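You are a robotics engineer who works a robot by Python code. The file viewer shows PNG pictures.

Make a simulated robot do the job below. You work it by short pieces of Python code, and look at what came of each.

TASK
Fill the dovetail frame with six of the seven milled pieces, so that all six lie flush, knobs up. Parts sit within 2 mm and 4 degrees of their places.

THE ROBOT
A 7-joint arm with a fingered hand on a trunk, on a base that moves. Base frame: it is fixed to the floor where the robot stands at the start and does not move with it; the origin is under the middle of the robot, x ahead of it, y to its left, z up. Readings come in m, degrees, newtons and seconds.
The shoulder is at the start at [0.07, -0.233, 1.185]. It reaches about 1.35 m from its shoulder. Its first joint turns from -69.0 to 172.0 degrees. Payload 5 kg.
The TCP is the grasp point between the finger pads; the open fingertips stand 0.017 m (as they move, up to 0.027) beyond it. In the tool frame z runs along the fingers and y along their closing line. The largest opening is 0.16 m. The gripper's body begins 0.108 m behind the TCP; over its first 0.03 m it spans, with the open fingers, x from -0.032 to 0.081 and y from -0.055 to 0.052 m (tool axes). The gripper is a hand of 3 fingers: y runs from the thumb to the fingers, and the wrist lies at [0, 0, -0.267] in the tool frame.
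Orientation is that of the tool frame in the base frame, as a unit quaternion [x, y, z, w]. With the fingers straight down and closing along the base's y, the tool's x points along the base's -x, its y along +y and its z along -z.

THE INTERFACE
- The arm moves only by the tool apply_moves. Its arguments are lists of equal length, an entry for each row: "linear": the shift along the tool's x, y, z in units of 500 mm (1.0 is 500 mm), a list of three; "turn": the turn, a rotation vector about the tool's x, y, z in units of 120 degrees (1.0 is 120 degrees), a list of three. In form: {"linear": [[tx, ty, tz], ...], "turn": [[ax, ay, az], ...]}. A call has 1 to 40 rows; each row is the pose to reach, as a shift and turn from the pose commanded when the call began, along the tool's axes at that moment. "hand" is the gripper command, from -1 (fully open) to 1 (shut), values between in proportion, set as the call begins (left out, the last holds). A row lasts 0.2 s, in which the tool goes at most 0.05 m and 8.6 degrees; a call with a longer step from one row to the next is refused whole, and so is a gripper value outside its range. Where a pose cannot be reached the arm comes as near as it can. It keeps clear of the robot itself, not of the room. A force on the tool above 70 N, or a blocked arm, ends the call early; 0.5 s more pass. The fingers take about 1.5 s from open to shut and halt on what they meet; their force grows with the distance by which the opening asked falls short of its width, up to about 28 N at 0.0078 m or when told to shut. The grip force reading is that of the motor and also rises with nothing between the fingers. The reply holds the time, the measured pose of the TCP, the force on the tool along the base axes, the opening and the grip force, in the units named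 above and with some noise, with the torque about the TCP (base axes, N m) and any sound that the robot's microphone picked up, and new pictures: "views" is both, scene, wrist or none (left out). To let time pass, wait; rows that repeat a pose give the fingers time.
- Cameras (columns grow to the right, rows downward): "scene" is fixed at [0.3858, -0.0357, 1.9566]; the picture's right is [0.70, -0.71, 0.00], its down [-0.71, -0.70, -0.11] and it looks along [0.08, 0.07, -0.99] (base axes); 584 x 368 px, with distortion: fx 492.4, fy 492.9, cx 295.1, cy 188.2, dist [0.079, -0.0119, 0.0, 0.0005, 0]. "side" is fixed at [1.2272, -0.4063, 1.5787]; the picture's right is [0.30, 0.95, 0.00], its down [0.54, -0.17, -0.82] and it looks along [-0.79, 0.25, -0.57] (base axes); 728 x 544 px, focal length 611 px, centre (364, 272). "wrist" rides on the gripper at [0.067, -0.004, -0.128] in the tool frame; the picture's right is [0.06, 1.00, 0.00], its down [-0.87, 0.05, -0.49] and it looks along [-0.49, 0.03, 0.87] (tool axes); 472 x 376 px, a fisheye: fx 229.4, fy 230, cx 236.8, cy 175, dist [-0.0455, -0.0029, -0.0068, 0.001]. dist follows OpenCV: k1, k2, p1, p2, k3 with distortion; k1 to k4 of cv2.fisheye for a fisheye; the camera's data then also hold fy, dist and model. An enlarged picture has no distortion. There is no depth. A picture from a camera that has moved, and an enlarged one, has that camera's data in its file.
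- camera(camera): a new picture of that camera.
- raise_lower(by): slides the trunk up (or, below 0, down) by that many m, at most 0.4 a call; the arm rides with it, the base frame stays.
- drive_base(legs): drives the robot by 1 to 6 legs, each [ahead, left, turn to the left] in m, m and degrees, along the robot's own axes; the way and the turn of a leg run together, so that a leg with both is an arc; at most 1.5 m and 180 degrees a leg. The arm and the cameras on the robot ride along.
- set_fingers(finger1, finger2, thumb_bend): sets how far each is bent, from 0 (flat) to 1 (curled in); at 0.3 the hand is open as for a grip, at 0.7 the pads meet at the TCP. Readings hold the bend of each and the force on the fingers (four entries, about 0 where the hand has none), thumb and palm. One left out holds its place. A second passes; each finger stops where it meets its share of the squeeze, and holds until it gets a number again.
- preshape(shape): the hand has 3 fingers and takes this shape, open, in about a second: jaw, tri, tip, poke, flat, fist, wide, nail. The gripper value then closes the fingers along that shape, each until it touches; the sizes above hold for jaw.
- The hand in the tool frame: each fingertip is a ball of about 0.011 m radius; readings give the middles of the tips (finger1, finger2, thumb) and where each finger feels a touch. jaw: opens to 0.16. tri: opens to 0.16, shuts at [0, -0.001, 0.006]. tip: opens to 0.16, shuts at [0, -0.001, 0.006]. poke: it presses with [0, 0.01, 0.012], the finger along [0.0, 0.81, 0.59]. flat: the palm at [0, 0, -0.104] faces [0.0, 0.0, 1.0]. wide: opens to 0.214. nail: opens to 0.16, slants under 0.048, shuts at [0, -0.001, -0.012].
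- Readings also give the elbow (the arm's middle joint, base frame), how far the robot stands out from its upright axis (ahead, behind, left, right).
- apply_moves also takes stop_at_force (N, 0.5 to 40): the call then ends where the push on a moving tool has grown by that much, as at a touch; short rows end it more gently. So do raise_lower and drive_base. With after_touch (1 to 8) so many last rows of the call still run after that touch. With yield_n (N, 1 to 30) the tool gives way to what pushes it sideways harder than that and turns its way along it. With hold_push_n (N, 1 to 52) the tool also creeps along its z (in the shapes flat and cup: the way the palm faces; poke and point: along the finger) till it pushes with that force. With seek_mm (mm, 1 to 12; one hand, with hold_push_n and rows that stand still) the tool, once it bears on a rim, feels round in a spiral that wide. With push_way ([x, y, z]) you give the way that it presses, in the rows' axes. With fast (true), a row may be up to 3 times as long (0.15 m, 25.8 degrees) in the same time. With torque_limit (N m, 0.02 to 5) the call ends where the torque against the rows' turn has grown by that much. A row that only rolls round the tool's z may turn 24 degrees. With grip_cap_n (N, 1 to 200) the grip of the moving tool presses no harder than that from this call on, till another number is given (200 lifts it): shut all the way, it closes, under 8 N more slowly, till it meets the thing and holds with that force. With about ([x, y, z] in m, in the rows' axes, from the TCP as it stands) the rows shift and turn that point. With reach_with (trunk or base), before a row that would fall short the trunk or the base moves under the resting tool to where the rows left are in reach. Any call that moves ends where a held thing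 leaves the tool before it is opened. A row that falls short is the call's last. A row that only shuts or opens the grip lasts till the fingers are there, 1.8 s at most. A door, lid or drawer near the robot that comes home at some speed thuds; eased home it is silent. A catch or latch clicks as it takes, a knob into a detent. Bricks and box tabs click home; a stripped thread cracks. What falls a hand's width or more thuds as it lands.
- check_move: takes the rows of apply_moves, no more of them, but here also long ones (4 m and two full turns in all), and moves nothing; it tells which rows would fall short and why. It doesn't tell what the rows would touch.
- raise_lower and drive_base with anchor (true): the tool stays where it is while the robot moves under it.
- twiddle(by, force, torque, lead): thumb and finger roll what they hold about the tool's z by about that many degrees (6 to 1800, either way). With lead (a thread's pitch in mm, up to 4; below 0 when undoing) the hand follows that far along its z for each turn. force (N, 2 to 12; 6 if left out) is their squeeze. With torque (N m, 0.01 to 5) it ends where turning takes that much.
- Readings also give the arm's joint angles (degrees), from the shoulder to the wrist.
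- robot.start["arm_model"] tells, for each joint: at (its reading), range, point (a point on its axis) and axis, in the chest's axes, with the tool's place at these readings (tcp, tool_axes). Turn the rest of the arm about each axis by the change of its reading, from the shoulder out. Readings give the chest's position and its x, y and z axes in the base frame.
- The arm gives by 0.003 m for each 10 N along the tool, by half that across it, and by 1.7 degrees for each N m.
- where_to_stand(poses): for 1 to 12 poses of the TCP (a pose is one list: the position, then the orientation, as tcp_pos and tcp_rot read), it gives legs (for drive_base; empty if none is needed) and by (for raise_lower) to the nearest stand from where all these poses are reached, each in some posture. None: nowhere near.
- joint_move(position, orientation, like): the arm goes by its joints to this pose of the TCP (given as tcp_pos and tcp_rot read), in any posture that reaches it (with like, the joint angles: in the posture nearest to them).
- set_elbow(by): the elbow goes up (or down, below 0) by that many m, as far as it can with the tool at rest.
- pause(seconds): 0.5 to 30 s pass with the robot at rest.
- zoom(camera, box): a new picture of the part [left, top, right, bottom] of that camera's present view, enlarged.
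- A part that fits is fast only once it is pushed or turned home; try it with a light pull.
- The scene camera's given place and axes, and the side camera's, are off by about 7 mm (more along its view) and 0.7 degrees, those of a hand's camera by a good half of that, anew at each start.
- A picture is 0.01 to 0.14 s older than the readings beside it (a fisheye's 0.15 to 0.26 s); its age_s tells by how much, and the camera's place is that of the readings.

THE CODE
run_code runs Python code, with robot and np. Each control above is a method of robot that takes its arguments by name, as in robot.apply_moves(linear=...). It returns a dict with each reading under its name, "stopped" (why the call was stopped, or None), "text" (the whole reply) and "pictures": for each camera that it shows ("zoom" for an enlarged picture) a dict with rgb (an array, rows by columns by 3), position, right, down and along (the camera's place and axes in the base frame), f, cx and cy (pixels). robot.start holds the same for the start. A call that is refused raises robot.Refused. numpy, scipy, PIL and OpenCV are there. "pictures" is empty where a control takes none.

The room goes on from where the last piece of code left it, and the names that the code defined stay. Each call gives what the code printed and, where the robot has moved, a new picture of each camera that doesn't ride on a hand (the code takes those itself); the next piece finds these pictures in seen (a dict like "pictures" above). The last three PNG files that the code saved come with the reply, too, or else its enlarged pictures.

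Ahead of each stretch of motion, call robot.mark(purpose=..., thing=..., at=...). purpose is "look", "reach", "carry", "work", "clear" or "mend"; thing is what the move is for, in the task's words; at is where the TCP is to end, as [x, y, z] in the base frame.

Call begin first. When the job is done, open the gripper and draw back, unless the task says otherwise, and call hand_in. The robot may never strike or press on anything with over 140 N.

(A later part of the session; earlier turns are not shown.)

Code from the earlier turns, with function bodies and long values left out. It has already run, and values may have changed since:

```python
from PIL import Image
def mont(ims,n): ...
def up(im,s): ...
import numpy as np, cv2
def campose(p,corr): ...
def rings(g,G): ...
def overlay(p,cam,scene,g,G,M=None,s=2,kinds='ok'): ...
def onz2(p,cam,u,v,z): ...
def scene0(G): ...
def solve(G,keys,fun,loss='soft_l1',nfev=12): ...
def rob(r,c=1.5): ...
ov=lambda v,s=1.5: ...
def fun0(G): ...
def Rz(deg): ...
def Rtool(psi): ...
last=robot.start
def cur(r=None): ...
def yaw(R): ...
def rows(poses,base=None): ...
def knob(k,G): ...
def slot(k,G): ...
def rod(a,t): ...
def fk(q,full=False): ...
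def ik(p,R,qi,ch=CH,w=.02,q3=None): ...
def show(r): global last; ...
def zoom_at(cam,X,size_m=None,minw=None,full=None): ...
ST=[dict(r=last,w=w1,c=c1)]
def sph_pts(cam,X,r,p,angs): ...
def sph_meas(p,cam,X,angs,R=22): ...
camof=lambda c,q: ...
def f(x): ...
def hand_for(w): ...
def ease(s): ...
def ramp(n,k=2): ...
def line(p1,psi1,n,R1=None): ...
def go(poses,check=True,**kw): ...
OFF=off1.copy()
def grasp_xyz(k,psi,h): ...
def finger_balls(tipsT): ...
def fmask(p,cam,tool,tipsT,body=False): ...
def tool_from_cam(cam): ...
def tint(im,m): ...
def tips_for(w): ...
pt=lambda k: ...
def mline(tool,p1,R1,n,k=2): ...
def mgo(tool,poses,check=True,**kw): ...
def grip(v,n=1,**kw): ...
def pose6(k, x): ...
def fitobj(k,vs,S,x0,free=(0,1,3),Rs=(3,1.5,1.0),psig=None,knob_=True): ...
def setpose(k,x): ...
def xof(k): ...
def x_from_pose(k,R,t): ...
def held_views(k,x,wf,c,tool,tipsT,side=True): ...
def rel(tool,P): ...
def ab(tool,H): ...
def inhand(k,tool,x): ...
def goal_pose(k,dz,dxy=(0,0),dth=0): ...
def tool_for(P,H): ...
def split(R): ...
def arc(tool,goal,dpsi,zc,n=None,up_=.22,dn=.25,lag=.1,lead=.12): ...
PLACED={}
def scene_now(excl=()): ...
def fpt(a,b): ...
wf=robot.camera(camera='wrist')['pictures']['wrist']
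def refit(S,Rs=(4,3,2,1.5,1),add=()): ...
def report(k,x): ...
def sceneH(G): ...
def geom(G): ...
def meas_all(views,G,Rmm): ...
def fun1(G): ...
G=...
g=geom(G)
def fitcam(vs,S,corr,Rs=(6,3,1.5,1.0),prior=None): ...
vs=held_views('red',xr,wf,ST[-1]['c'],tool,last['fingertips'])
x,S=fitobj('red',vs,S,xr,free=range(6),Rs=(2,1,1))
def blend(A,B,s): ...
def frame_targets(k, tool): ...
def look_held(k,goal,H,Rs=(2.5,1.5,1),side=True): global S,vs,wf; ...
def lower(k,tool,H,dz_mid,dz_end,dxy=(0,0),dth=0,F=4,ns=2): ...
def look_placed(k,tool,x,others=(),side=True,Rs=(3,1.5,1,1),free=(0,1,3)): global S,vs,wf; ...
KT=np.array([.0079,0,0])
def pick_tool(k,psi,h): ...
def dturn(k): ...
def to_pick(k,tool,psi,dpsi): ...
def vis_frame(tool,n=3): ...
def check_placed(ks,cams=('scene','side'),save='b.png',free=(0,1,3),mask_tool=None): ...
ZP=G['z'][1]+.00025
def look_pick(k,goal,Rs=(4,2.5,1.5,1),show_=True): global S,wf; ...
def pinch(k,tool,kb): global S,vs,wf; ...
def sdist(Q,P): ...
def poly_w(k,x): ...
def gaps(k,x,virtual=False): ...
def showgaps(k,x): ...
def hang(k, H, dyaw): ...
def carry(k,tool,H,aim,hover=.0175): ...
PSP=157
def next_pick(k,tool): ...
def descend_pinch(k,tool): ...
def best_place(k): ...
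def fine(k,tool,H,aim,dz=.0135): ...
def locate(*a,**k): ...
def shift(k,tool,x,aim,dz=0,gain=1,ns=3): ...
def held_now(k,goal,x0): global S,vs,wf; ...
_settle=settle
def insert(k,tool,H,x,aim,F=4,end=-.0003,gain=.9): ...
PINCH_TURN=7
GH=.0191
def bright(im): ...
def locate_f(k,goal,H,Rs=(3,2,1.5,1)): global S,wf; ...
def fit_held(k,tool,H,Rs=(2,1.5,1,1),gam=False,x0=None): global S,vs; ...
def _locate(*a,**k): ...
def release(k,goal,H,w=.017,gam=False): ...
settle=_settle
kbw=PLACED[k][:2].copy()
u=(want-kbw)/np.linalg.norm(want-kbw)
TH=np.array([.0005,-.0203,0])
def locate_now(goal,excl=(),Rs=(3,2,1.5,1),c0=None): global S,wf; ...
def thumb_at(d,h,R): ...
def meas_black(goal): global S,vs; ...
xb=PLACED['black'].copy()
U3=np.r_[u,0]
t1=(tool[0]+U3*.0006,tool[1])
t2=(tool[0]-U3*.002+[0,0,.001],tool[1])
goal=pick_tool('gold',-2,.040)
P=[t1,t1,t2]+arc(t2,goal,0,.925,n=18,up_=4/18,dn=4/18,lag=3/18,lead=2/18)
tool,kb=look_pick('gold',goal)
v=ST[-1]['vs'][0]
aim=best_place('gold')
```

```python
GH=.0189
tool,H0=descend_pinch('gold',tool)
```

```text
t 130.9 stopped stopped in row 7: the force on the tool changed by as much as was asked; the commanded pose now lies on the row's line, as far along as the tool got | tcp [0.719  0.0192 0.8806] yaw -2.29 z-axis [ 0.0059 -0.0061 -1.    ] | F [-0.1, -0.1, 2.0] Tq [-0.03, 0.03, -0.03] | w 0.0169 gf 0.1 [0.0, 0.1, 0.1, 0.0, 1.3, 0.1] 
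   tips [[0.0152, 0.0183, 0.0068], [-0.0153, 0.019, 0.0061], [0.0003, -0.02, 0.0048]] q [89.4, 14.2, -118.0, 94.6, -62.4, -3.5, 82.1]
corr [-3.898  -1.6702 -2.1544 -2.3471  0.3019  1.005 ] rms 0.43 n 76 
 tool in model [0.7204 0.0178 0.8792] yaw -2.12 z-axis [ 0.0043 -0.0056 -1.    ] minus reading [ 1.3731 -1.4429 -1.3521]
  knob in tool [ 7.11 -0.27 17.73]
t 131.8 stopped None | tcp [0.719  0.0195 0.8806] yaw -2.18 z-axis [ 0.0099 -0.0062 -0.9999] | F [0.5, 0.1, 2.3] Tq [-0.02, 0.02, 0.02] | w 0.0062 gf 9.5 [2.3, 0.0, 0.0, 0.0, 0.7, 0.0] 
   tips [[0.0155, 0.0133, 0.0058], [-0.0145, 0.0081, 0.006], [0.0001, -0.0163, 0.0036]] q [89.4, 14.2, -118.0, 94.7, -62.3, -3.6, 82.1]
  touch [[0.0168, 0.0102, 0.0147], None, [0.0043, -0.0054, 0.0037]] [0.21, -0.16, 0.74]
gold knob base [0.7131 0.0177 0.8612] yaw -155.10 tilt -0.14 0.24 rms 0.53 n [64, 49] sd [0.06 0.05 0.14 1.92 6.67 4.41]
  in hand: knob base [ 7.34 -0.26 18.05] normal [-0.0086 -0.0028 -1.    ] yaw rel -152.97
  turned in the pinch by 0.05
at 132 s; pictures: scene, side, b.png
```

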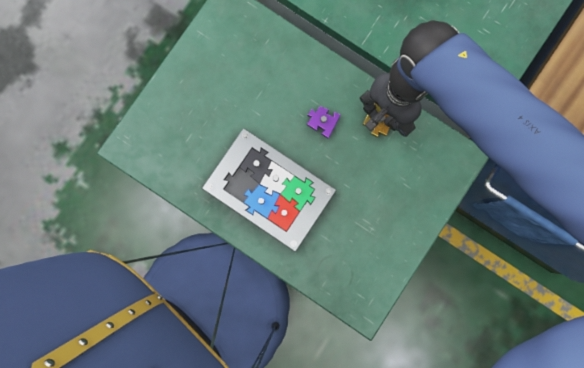

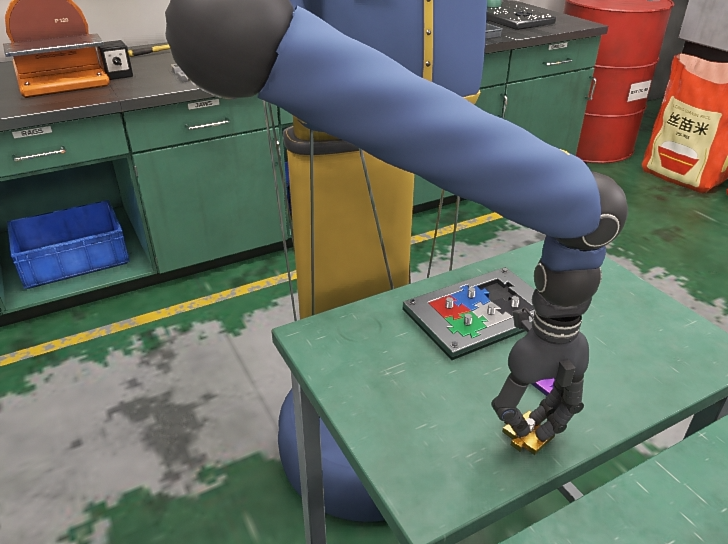

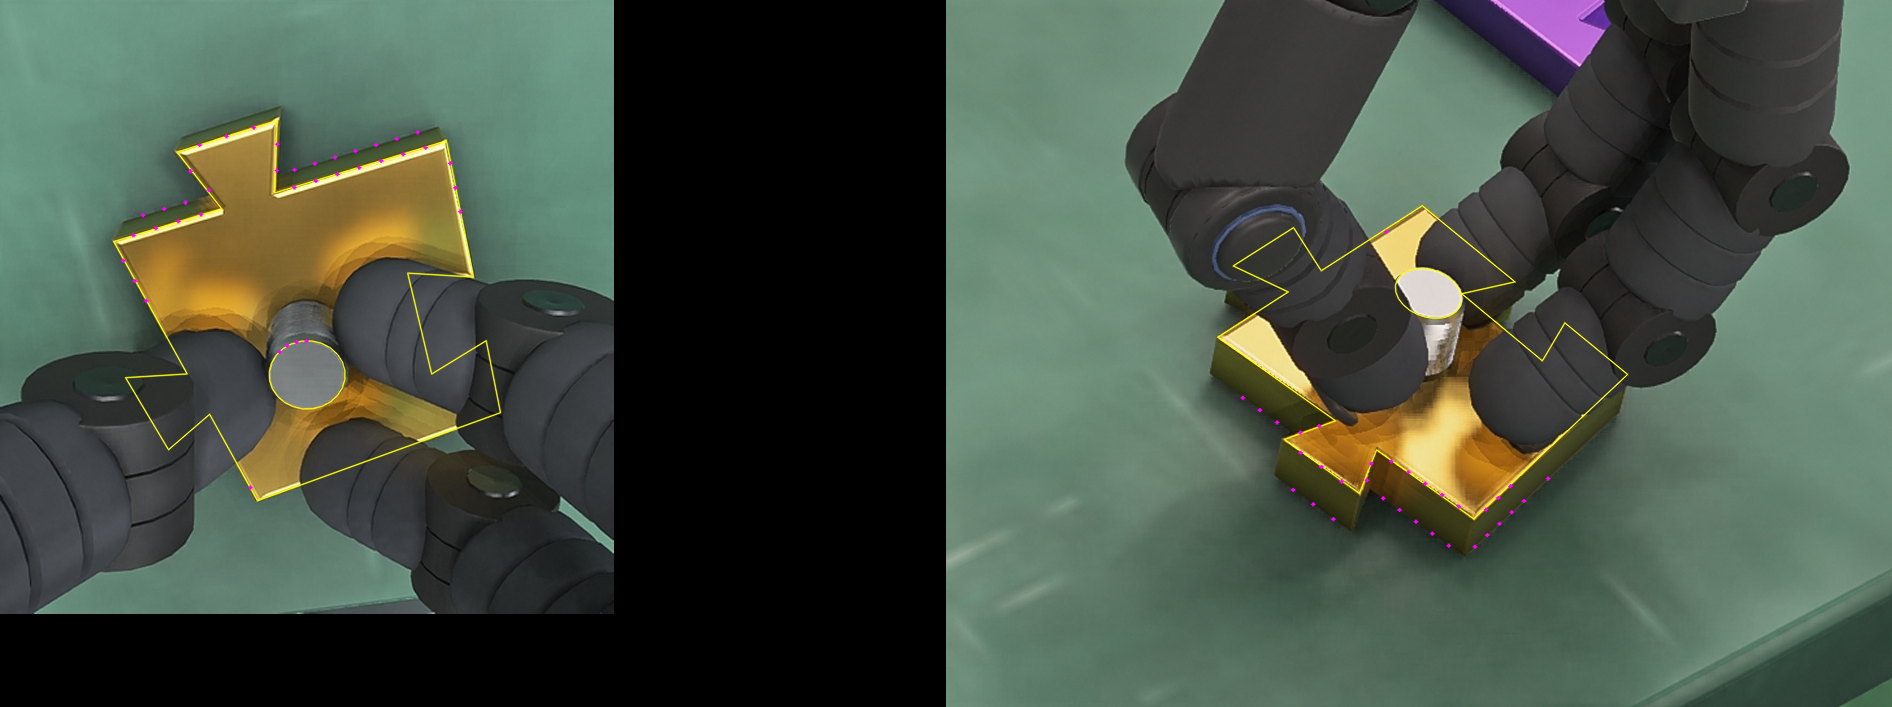

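```python
goal=(tool[0]+[0,0,.0006],tool[1])
r=mgo(tool,[goal]*7,hand=1.0,grip_cap_n=12);print(r.get('touch'),r.get('mean force'));tool=goal
x0=xof('gold');x0[3]+=np.radians(3);H0=held_now('gold',tool,x0)
```

```text
t 133.4 stopped None | tcp [0.7188 0.0194 0.8808] yaw -2.06 z-axis [ 0.0079 -0.0081 -0.9999] | F [0.2, -0.5, 0.6] Tq [0.0, 0.01, 0.0] | w 0.0059 gf 5.2 [3.2, 0.1, 0.0, 0.0, 3.6, 0.1] 
   tips [[0.0155, 0.0133, 0.0058], [-0.0147, 0.0068, 0.005], [0.0007, -0.0151, 0.0039]] q [89.4, 14.2, -118.0, 94.8, -62.4, -3.7, 82.1]
[[0.0096, 0.0066, 0.0062], None, [0.0031, -0.0044, 0.0047]] [0.06, 0.6, -0.38]
gold knob base [0.7136 0.0186 0.8616] yaw -153.60 tilt -0.60 0.45 rms 0.50 n [60, 49] sd [0.06 0.06 0.15 2.07 7.15 5.4 ]
  in hand: knob base [ 6.89  0.68 18.26] normal [-0.012   0.0053 -0.9999] yaw rel -151.47
  turned in the pinch by 1.55
at 133 s; pictures: scene, side, b.png
```

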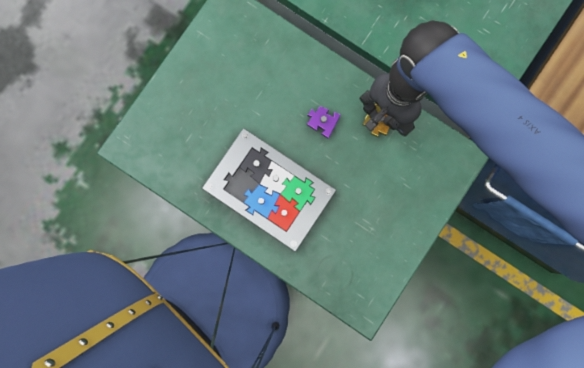

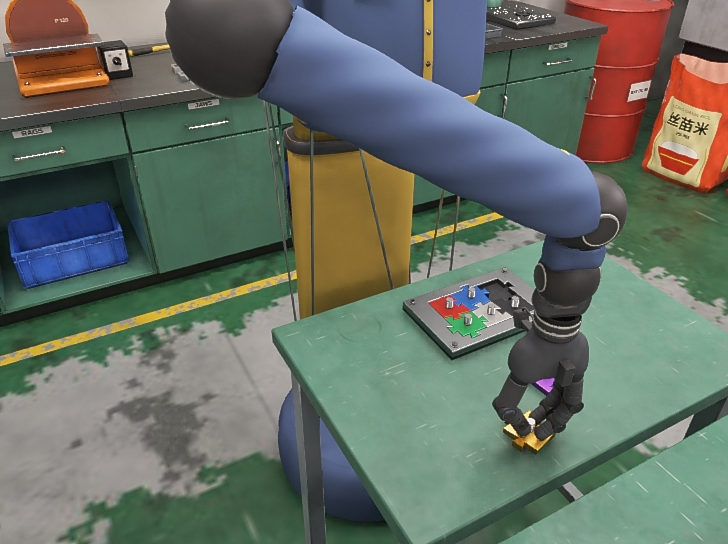

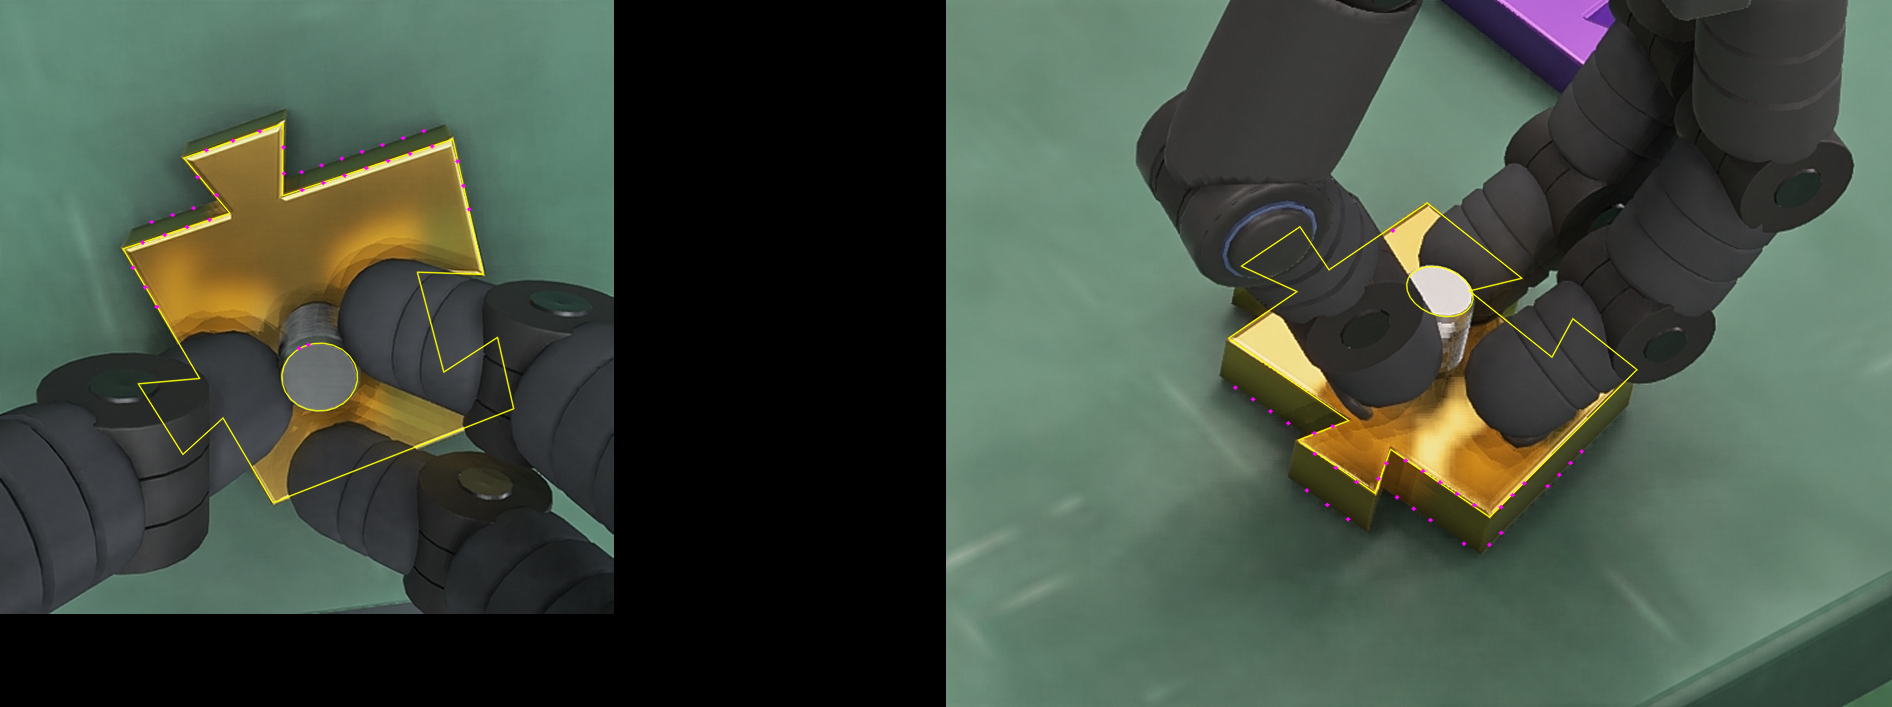

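```python
import inspect
robot.mark(purpose='reach',thing='gold piece',at=cur()[0].tolist())
r=grip(1.0,n=2,grip_cap_n=12)
print(r['text'])
```

```text
t 133.9 stopped None | tcp [0.7187 0.0195 0.8808] yaw -2.06 z-axis [ 0.0079 -0.0081 -0.9999] | F [0.7, -0.4, -0.2] Tq [0.02, -0.02, 0.01] | w 0.0059 gf 5.5 [3.1, 0.0, 0.1, 0.1, 3.6, 0.0] 
   tips [[0.0155, 0.0133, 0.0058], [-0.0147, 0.0068, 0.005], [0.0007, -0.0151, 0.0039]] q [89.4, 14.2, -118.0, 94.8, -62.4, -3.7, 82.1]
clock: 133.9
tcp_pos: [0.7187, 0.0195, 0.8808]
tcp_rot: [0.018, 1.0, -0.004, 0.004]
wrist_force: [0.7, -0.4, -0.2]
mean force: [0.75, -0.47, -0.47]
ft_torque: [0.02, -0.02, 0.01]
gripper_width: 0.0059
gripper_force: 5.5
shape: tip
bend: [0.68, 0.71, 0.68]
finger forces: [3.1, 0.0, 0.1, 0.1, 3.6, 0.0]
fingertips: [[0.0155, 0.0133, 0.0058], [-0.0147, 0.0068, 0.005], [0.0007, -0.0151, 0.0039]]
touch: [[0.0097, 0.0077, 0.0072], -, [0.0025, -0.0048, 0.0035]]
joint angles: [89.4, 14.2, -118.0, 94.8, -62.4, -3.7, 82.1]
elbow: [0.6213, -0.3387, 1.447]
joints allow a turn about the tool's z of: [90.0, -260.0]
trunk travel left (down, up): [-0.86, 0.08]
robot x, y, heading: [-0.0008, 0.0009, -0.4]
stands out: [0.782, 0.28, 0.28, 0.431]
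chest position: [0.0078, -0.0031, 1.4685]
chest axes: [[1.0, 0.0, -0.0053], [0.0, 1.0, 0.0023], [0.0053, -0.0023, 1.0]]
at 134 s; pictures: scene, side
```

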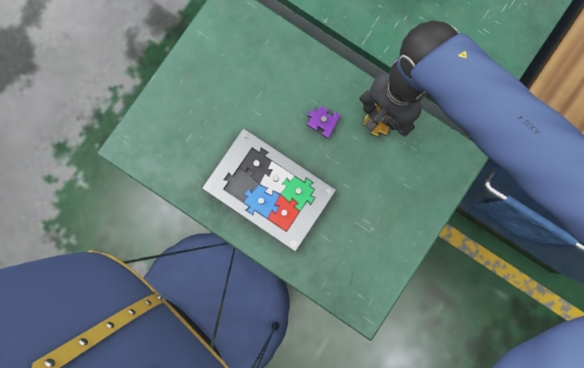

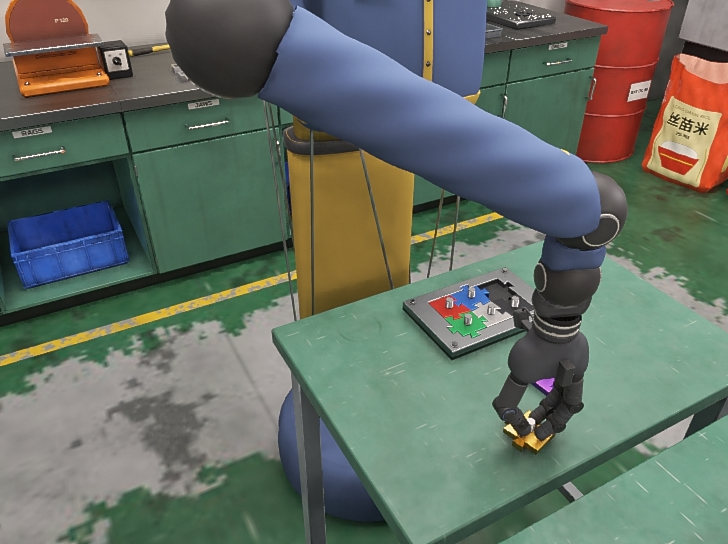

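```python
H=hang('gold',H0,5)
goal=tool_for(goal_pose('gold',.018,*aim),H)
robot.mark(purpose='carry',thing='gold piece',at=(goal[0]-OFF-[0,0,.018]).tolist())
P=[(tool[0]+[0,0,z],tool[1]) for z in (.001,.003,.005,.008)]
r=mgo(tool,_settle(P,2),hand=1.0,grip_cap_n=12)
tool1=P[-1]
print(r['text'])
z=zoom_at('side',np.r_[tool[0][:2],.865])
Image.fromarray(z['rgb']).save('a.png')
```

```text
t 135.6 stopped None | tcp [0.7196 0.0201 0.8901] yaw -2.18 z-axis [ 0.0078 -0.0081 -0.9999] | F [-1.2, 0.7, 1.8] Tq [-0.03, 0.01, 0.0] | w 0.0034 gf 4.7 [2.1, 0.0, 0.1, 0.0, 2.1, 0.0] 
   tips [[0.0157, 0.0109, 0.0057], [-0.015, 0.007, 0.0049], [-0.0003, -0.0121, 0.0036]] q [90.0, 14.5, -117.6, 95.2, -62.9, -3.2, 82.3]
clock: 135.6
tcp_pos: [0.7196, 0.0201, 0.8901]
tcp_rot: [0.019, 1.0, -0.004, 0.004]
wrist_force: [-1.2, 0.7, 1.8]
mean force: [-0.92, -0.28, 0.92]
ft_torque: [-0.03, 0.01, 0.0]
gripper_width: 0.0034
gripper_force: 4.7
shape: tip
bend: [0.7, 0.72, 0.69]
finger forces: [2.1, 0.0, 0.1, 0.0, 2.1, 0.0]
fingertips: [[0.0157, 0.0109, 0.0057], [-0.015, 0.007, 0.0049], [-0.0003, -0.0121, 0.0036]]
touch: [[0.0102, 0.0058, 0.0109], -, [0.0033, -0.0048, 0.0095]]
joint angles: [90.0, 14.5, -117.6, 95.2, -62.9, -3.2, 82.3]
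elbow: [0.6231, -0.3409, 1.4522]
joints allow a turn about the tool's z of: [90.0, -260.0]
trunk travel left (down, up): [-0.86, 0.08]
robot x, y, heading: [-0.0008, 0.0009, -0.4]
stands out: [0.782, 0.28, 0.28, 0.433]
chest position: [0.0074, -0.003, 1.4685]
chest axes: [[1.0, 0.0, -0.005], [0.0, 1.0, 0.0022], [0.005, -0.0022, 1.0]]
at 136 s; pictures: scene, side, a.png
```

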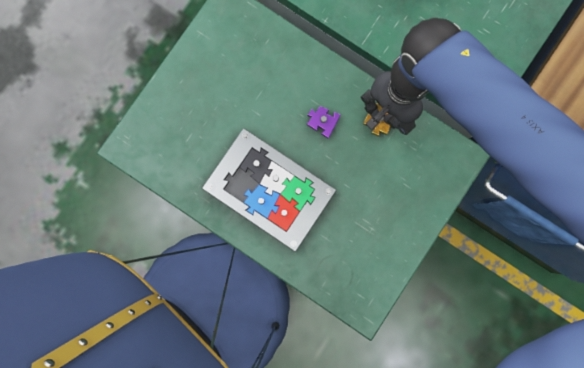

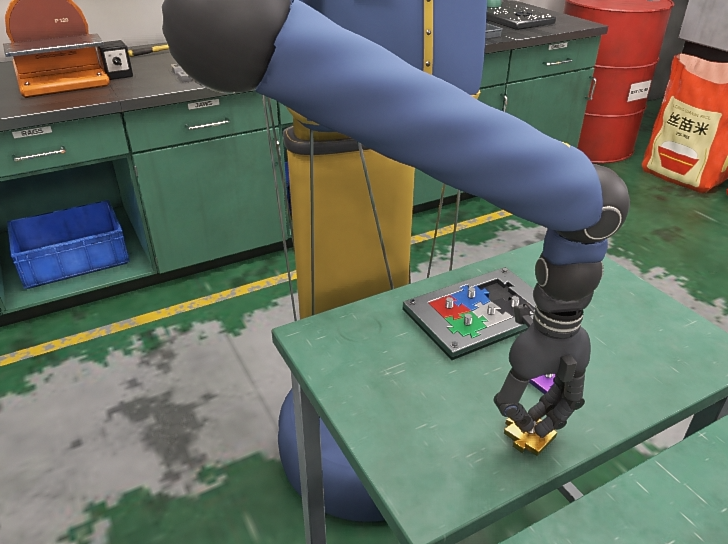

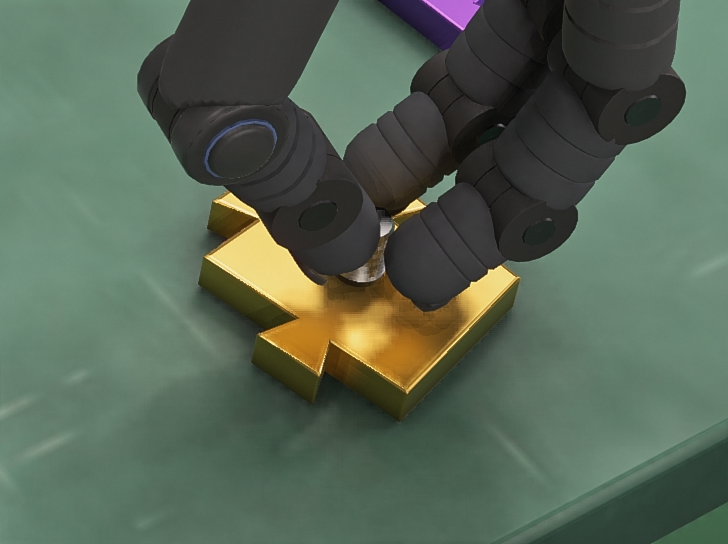

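```python
import types
fs=[n for n,v in globals().items() if isinstance(v,types.FunctionType)]
print(fs)
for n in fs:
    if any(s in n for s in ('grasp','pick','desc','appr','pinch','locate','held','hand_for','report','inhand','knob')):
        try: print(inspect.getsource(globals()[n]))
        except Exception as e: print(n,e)
print({k:v for k,v in G.items() if not hasattr(v,'shape') or v.size<8})
w=robot.camera(camera='wrist')['pictures']['wrist']
Image.fromarray(up(w['rgb'],3)).save('a.png')
```

```text
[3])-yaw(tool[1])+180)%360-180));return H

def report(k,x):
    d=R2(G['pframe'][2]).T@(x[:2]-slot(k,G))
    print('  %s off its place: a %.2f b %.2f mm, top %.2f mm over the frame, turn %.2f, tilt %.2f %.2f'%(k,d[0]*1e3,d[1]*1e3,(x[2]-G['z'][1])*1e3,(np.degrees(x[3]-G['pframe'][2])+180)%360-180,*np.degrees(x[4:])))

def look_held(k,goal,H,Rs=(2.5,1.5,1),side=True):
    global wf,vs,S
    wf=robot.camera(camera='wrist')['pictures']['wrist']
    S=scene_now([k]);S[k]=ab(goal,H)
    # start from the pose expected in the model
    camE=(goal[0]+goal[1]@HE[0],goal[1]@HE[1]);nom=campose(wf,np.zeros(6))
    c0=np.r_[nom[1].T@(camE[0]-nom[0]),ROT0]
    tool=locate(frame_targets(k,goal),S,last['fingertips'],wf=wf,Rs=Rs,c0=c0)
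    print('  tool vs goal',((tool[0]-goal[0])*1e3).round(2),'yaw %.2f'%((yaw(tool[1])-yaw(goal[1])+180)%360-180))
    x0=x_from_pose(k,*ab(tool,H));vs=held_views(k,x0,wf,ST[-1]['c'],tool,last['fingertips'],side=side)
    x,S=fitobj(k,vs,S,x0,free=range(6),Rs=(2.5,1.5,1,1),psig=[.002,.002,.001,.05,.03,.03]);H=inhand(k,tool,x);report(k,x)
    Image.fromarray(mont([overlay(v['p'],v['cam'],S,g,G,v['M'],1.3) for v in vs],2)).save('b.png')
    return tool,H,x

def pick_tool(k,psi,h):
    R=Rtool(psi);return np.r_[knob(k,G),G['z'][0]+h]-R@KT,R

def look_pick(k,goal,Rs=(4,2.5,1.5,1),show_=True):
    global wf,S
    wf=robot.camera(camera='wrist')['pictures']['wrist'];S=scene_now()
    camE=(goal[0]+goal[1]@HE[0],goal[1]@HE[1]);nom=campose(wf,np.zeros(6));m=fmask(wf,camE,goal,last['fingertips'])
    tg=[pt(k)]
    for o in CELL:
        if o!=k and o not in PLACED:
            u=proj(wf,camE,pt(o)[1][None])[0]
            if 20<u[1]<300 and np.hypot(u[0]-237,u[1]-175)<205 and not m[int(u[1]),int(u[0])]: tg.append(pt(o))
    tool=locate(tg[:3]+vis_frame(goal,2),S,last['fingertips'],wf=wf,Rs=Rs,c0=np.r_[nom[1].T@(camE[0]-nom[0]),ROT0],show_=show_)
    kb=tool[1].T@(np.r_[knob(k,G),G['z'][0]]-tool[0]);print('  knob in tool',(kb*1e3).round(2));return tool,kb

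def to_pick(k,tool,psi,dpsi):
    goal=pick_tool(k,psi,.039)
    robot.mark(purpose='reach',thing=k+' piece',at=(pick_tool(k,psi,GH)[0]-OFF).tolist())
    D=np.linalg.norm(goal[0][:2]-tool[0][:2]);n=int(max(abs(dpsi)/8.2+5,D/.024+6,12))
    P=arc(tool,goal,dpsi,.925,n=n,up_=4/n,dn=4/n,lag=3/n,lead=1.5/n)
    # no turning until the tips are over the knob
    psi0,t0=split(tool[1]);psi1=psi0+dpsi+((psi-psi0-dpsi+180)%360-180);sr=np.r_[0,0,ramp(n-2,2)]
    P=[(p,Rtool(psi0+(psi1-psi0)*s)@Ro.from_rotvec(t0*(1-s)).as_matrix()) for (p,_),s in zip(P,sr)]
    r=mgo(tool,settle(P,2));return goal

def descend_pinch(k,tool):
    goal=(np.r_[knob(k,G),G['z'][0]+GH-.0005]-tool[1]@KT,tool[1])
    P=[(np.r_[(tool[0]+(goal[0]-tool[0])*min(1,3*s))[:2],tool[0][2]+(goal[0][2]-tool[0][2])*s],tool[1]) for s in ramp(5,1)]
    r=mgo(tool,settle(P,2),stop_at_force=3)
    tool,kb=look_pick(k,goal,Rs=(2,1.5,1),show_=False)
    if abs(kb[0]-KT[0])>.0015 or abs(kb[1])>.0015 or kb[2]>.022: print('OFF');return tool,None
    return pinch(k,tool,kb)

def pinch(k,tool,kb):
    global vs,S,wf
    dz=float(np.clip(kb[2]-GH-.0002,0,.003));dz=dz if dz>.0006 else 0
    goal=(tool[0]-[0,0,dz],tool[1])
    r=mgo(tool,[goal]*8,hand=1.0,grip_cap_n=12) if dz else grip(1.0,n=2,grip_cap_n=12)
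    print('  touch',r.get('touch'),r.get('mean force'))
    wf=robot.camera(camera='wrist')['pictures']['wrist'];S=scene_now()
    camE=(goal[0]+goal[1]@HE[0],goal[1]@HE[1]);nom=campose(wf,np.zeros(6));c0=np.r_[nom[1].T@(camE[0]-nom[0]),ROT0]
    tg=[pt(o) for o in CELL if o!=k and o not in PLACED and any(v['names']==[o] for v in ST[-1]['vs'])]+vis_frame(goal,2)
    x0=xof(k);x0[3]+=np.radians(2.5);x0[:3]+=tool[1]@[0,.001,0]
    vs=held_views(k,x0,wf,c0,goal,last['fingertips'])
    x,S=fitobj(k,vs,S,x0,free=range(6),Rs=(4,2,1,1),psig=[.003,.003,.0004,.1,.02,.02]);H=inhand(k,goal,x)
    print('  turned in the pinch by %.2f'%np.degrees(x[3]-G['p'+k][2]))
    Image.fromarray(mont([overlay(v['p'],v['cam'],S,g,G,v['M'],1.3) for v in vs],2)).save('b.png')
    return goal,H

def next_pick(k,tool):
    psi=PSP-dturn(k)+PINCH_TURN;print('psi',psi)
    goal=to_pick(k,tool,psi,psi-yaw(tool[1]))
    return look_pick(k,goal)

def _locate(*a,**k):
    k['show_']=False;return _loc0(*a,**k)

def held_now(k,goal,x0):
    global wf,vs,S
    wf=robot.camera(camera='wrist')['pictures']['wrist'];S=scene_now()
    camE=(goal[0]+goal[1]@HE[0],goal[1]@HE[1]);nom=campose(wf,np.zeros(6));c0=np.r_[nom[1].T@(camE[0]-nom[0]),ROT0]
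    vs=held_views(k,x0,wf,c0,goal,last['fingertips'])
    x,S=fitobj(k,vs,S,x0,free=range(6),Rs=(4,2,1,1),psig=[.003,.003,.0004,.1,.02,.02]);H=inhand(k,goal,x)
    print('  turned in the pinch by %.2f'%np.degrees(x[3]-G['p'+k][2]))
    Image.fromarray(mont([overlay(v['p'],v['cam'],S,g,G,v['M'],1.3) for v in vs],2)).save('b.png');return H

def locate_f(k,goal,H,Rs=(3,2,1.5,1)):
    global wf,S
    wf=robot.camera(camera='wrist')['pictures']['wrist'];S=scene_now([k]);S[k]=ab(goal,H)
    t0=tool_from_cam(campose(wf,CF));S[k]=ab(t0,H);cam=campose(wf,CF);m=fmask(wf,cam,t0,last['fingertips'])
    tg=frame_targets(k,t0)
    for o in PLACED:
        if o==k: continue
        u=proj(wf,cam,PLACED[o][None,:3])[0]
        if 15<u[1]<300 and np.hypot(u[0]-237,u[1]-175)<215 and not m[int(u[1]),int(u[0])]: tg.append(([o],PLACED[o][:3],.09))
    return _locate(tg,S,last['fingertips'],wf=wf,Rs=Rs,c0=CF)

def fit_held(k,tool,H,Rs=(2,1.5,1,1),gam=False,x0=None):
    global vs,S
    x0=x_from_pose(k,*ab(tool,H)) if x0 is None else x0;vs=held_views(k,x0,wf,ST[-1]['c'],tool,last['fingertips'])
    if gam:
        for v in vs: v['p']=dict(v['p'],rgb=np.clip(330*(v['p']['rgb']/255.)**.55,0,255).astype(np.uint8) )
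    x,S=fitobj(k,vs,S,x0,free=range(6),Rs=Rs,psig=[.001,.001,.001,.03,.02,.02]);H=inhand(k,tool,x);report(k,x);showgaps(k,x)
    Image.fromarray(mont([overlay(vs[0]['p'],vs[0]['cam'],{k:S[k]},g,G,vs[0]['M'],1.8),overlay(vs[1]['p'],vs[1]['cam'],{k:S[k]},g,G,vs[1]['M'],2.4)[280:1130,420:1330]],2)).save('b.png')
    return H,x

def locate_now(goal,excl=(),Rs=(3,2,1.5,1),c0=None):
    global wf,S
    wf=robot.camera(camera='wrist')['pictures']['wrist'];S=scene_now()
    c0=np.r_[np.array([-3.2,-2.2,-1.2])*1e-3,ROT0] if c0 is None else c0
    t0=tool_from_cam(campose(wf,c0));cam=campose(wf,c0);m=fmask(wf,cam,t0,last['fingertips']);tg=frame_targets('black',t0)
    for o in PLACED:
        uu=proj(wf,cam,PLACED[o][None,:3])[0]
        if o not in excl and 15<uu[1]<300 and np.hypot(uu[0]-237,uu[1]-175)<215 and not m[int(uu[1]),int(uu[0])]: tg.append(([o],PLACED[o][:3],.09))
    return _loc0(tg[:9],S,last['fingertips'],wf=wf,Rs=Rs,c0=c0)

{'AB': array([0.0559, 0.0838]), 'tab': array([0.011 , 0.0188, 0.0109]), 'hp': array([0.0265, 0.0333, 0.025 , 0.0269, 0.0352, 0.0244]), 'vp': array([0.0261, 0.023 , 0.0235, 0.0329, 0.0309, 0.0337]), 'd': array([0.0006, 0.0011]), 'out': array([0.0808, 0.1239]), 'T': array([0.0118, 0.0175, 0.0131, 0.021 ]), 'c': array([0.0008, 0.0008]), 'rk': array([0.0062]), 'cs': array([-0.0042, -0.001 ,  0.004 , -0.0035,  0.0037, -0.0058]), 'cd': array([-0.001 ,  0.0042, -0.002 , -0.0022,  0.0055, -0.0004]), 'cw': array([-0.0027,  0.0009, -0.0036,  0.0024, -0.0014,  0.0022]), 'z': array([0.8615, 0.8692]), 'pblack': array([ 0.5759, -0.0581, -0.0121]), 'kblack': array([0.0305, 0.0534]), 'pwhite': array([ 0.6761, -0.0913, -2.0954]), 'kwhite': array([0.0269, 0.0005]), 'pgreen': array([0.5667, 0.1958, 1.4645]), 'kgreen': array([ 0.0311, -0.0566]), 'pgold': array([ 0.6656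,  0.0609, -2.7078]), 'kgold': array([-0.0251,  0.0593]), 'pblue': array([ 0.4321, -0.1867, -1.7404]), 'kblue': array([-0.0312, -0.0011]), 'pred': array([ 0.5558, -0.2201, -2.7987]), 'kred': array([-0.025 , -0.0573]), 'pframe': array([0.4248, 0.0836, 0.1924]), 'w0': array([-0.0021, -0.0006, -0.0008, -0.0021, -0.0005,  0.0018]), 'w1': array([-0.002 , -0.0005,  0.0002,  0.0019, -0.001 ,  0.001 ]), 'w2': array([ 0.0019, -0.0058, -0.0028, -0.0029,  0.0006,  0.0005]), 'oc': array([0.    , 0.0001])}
at 136 s; pictures: a.png
```

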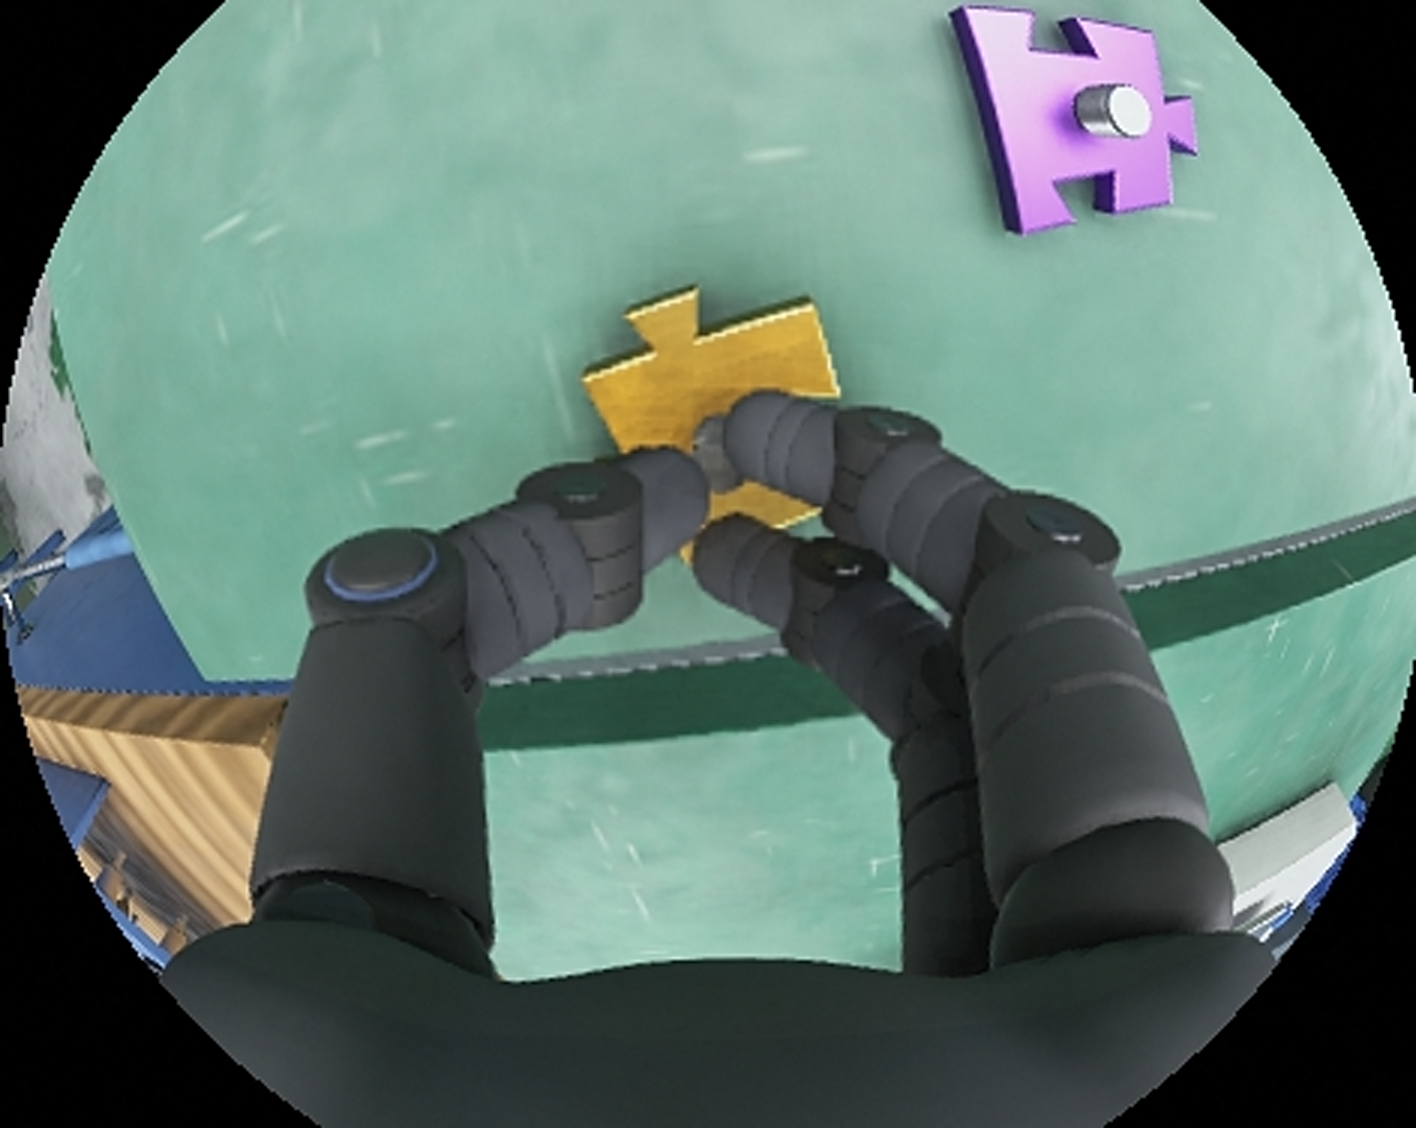

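```python
print(KT,GH,PINCH_TURN,PSP)
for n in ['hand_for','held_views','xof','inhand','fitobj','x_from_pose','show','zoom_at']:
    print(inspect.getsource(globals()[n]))
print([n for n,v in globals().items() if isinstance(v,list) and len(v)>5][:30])
x0=x_from_pose('gold',*ab(tool,H0));print(x0, xof('gold'))
Hn=held_now('gold',tool1,x0)
```

```text
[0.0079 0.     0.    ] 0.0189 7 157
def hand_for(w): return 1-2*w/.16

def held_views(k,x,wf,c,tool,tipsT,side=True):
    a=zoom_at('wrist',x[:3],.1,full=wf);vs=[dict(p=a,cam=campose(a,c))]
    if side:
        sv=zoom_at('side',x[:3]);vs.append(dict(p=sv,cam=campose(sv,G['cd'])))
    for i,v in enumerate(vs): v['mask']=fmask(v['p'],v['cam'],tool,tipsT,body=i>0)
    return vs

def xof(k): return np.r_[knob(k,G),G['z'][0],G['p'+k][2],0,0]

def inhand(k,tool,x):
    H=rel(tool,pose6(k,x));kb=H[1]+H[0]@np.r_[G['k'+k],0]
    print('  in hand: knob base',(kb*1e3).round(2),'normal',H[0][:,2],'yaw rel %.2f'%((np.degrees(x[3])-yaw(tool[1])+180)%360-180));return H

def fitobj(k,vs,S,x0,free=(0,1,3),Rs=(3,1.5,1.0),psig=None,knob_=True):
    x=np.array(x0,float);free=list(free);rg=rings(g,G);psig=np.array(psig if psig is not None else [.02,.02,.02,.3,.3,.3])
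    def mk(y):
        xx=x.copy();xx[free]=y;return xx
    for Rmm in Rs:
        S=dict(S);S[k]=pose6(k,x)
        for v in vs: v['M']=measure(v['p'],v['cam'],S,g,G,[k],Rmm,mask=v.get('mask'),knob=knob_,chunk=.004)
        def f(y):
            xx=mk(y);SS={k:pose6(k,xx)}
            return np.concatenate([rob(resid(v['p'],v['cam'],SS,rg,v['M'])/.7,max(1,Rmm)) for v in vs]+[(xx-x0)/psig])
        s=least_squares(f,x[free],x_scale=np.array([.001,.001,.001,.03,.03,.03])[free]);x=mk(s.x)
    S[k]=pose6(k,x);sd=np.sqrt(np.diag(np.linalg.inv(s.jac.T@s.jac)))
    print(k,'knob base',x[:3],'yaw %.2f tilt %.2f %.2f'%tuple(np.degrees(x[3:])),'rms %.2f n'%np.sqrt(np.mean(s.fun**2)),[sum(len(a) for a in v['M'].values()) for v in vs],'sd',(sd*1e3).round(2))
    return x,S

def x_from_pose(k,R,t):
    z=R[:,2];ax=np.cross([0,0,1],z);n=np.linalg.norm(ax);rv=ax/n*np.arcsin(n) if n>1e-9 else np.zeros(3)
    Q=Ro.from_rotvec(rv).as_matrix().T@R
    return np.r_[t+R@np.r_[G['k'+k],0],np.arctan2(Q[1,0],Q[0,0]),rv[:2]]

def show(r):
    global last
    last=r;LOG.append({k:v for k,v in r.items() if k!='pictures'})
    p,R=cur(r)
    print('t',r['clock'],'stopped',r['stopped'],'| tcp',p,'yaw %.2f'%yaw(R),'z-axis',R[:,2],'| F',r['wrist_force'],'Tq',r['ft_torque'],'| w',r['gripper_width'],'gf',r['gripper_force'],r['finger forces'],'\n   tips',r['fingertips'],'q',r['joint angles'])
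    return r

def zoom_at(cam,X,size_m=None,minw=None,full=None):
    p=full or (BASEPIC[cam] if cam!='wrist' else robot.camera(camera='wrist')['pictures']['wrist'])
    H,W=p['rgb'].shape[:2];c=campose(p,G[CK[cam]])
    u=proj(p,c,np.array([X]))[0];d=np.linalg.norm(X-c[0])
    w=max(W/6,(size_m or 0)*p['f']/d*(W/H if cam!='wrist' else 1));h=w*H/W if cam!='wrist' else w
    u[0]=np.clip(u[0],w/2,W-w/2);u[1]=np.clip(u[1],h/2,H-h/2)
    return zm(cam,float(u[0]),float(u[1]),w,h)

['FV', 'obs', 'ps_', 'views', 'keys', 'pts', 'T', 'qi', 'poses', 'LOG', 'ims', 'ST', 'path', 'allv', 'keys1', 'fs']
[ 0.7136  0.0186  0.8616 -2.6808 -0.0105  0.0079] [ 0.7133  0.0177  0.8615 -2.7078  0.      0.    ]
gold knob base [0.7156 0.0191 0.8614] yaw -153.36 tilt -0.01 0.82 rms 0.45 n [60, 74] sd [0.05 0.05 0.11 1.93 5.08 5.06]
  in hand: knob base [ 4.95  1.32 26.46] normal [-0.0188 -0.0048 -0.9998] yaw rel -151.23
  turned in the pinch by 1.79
at 136 s; pictures: b.png
```

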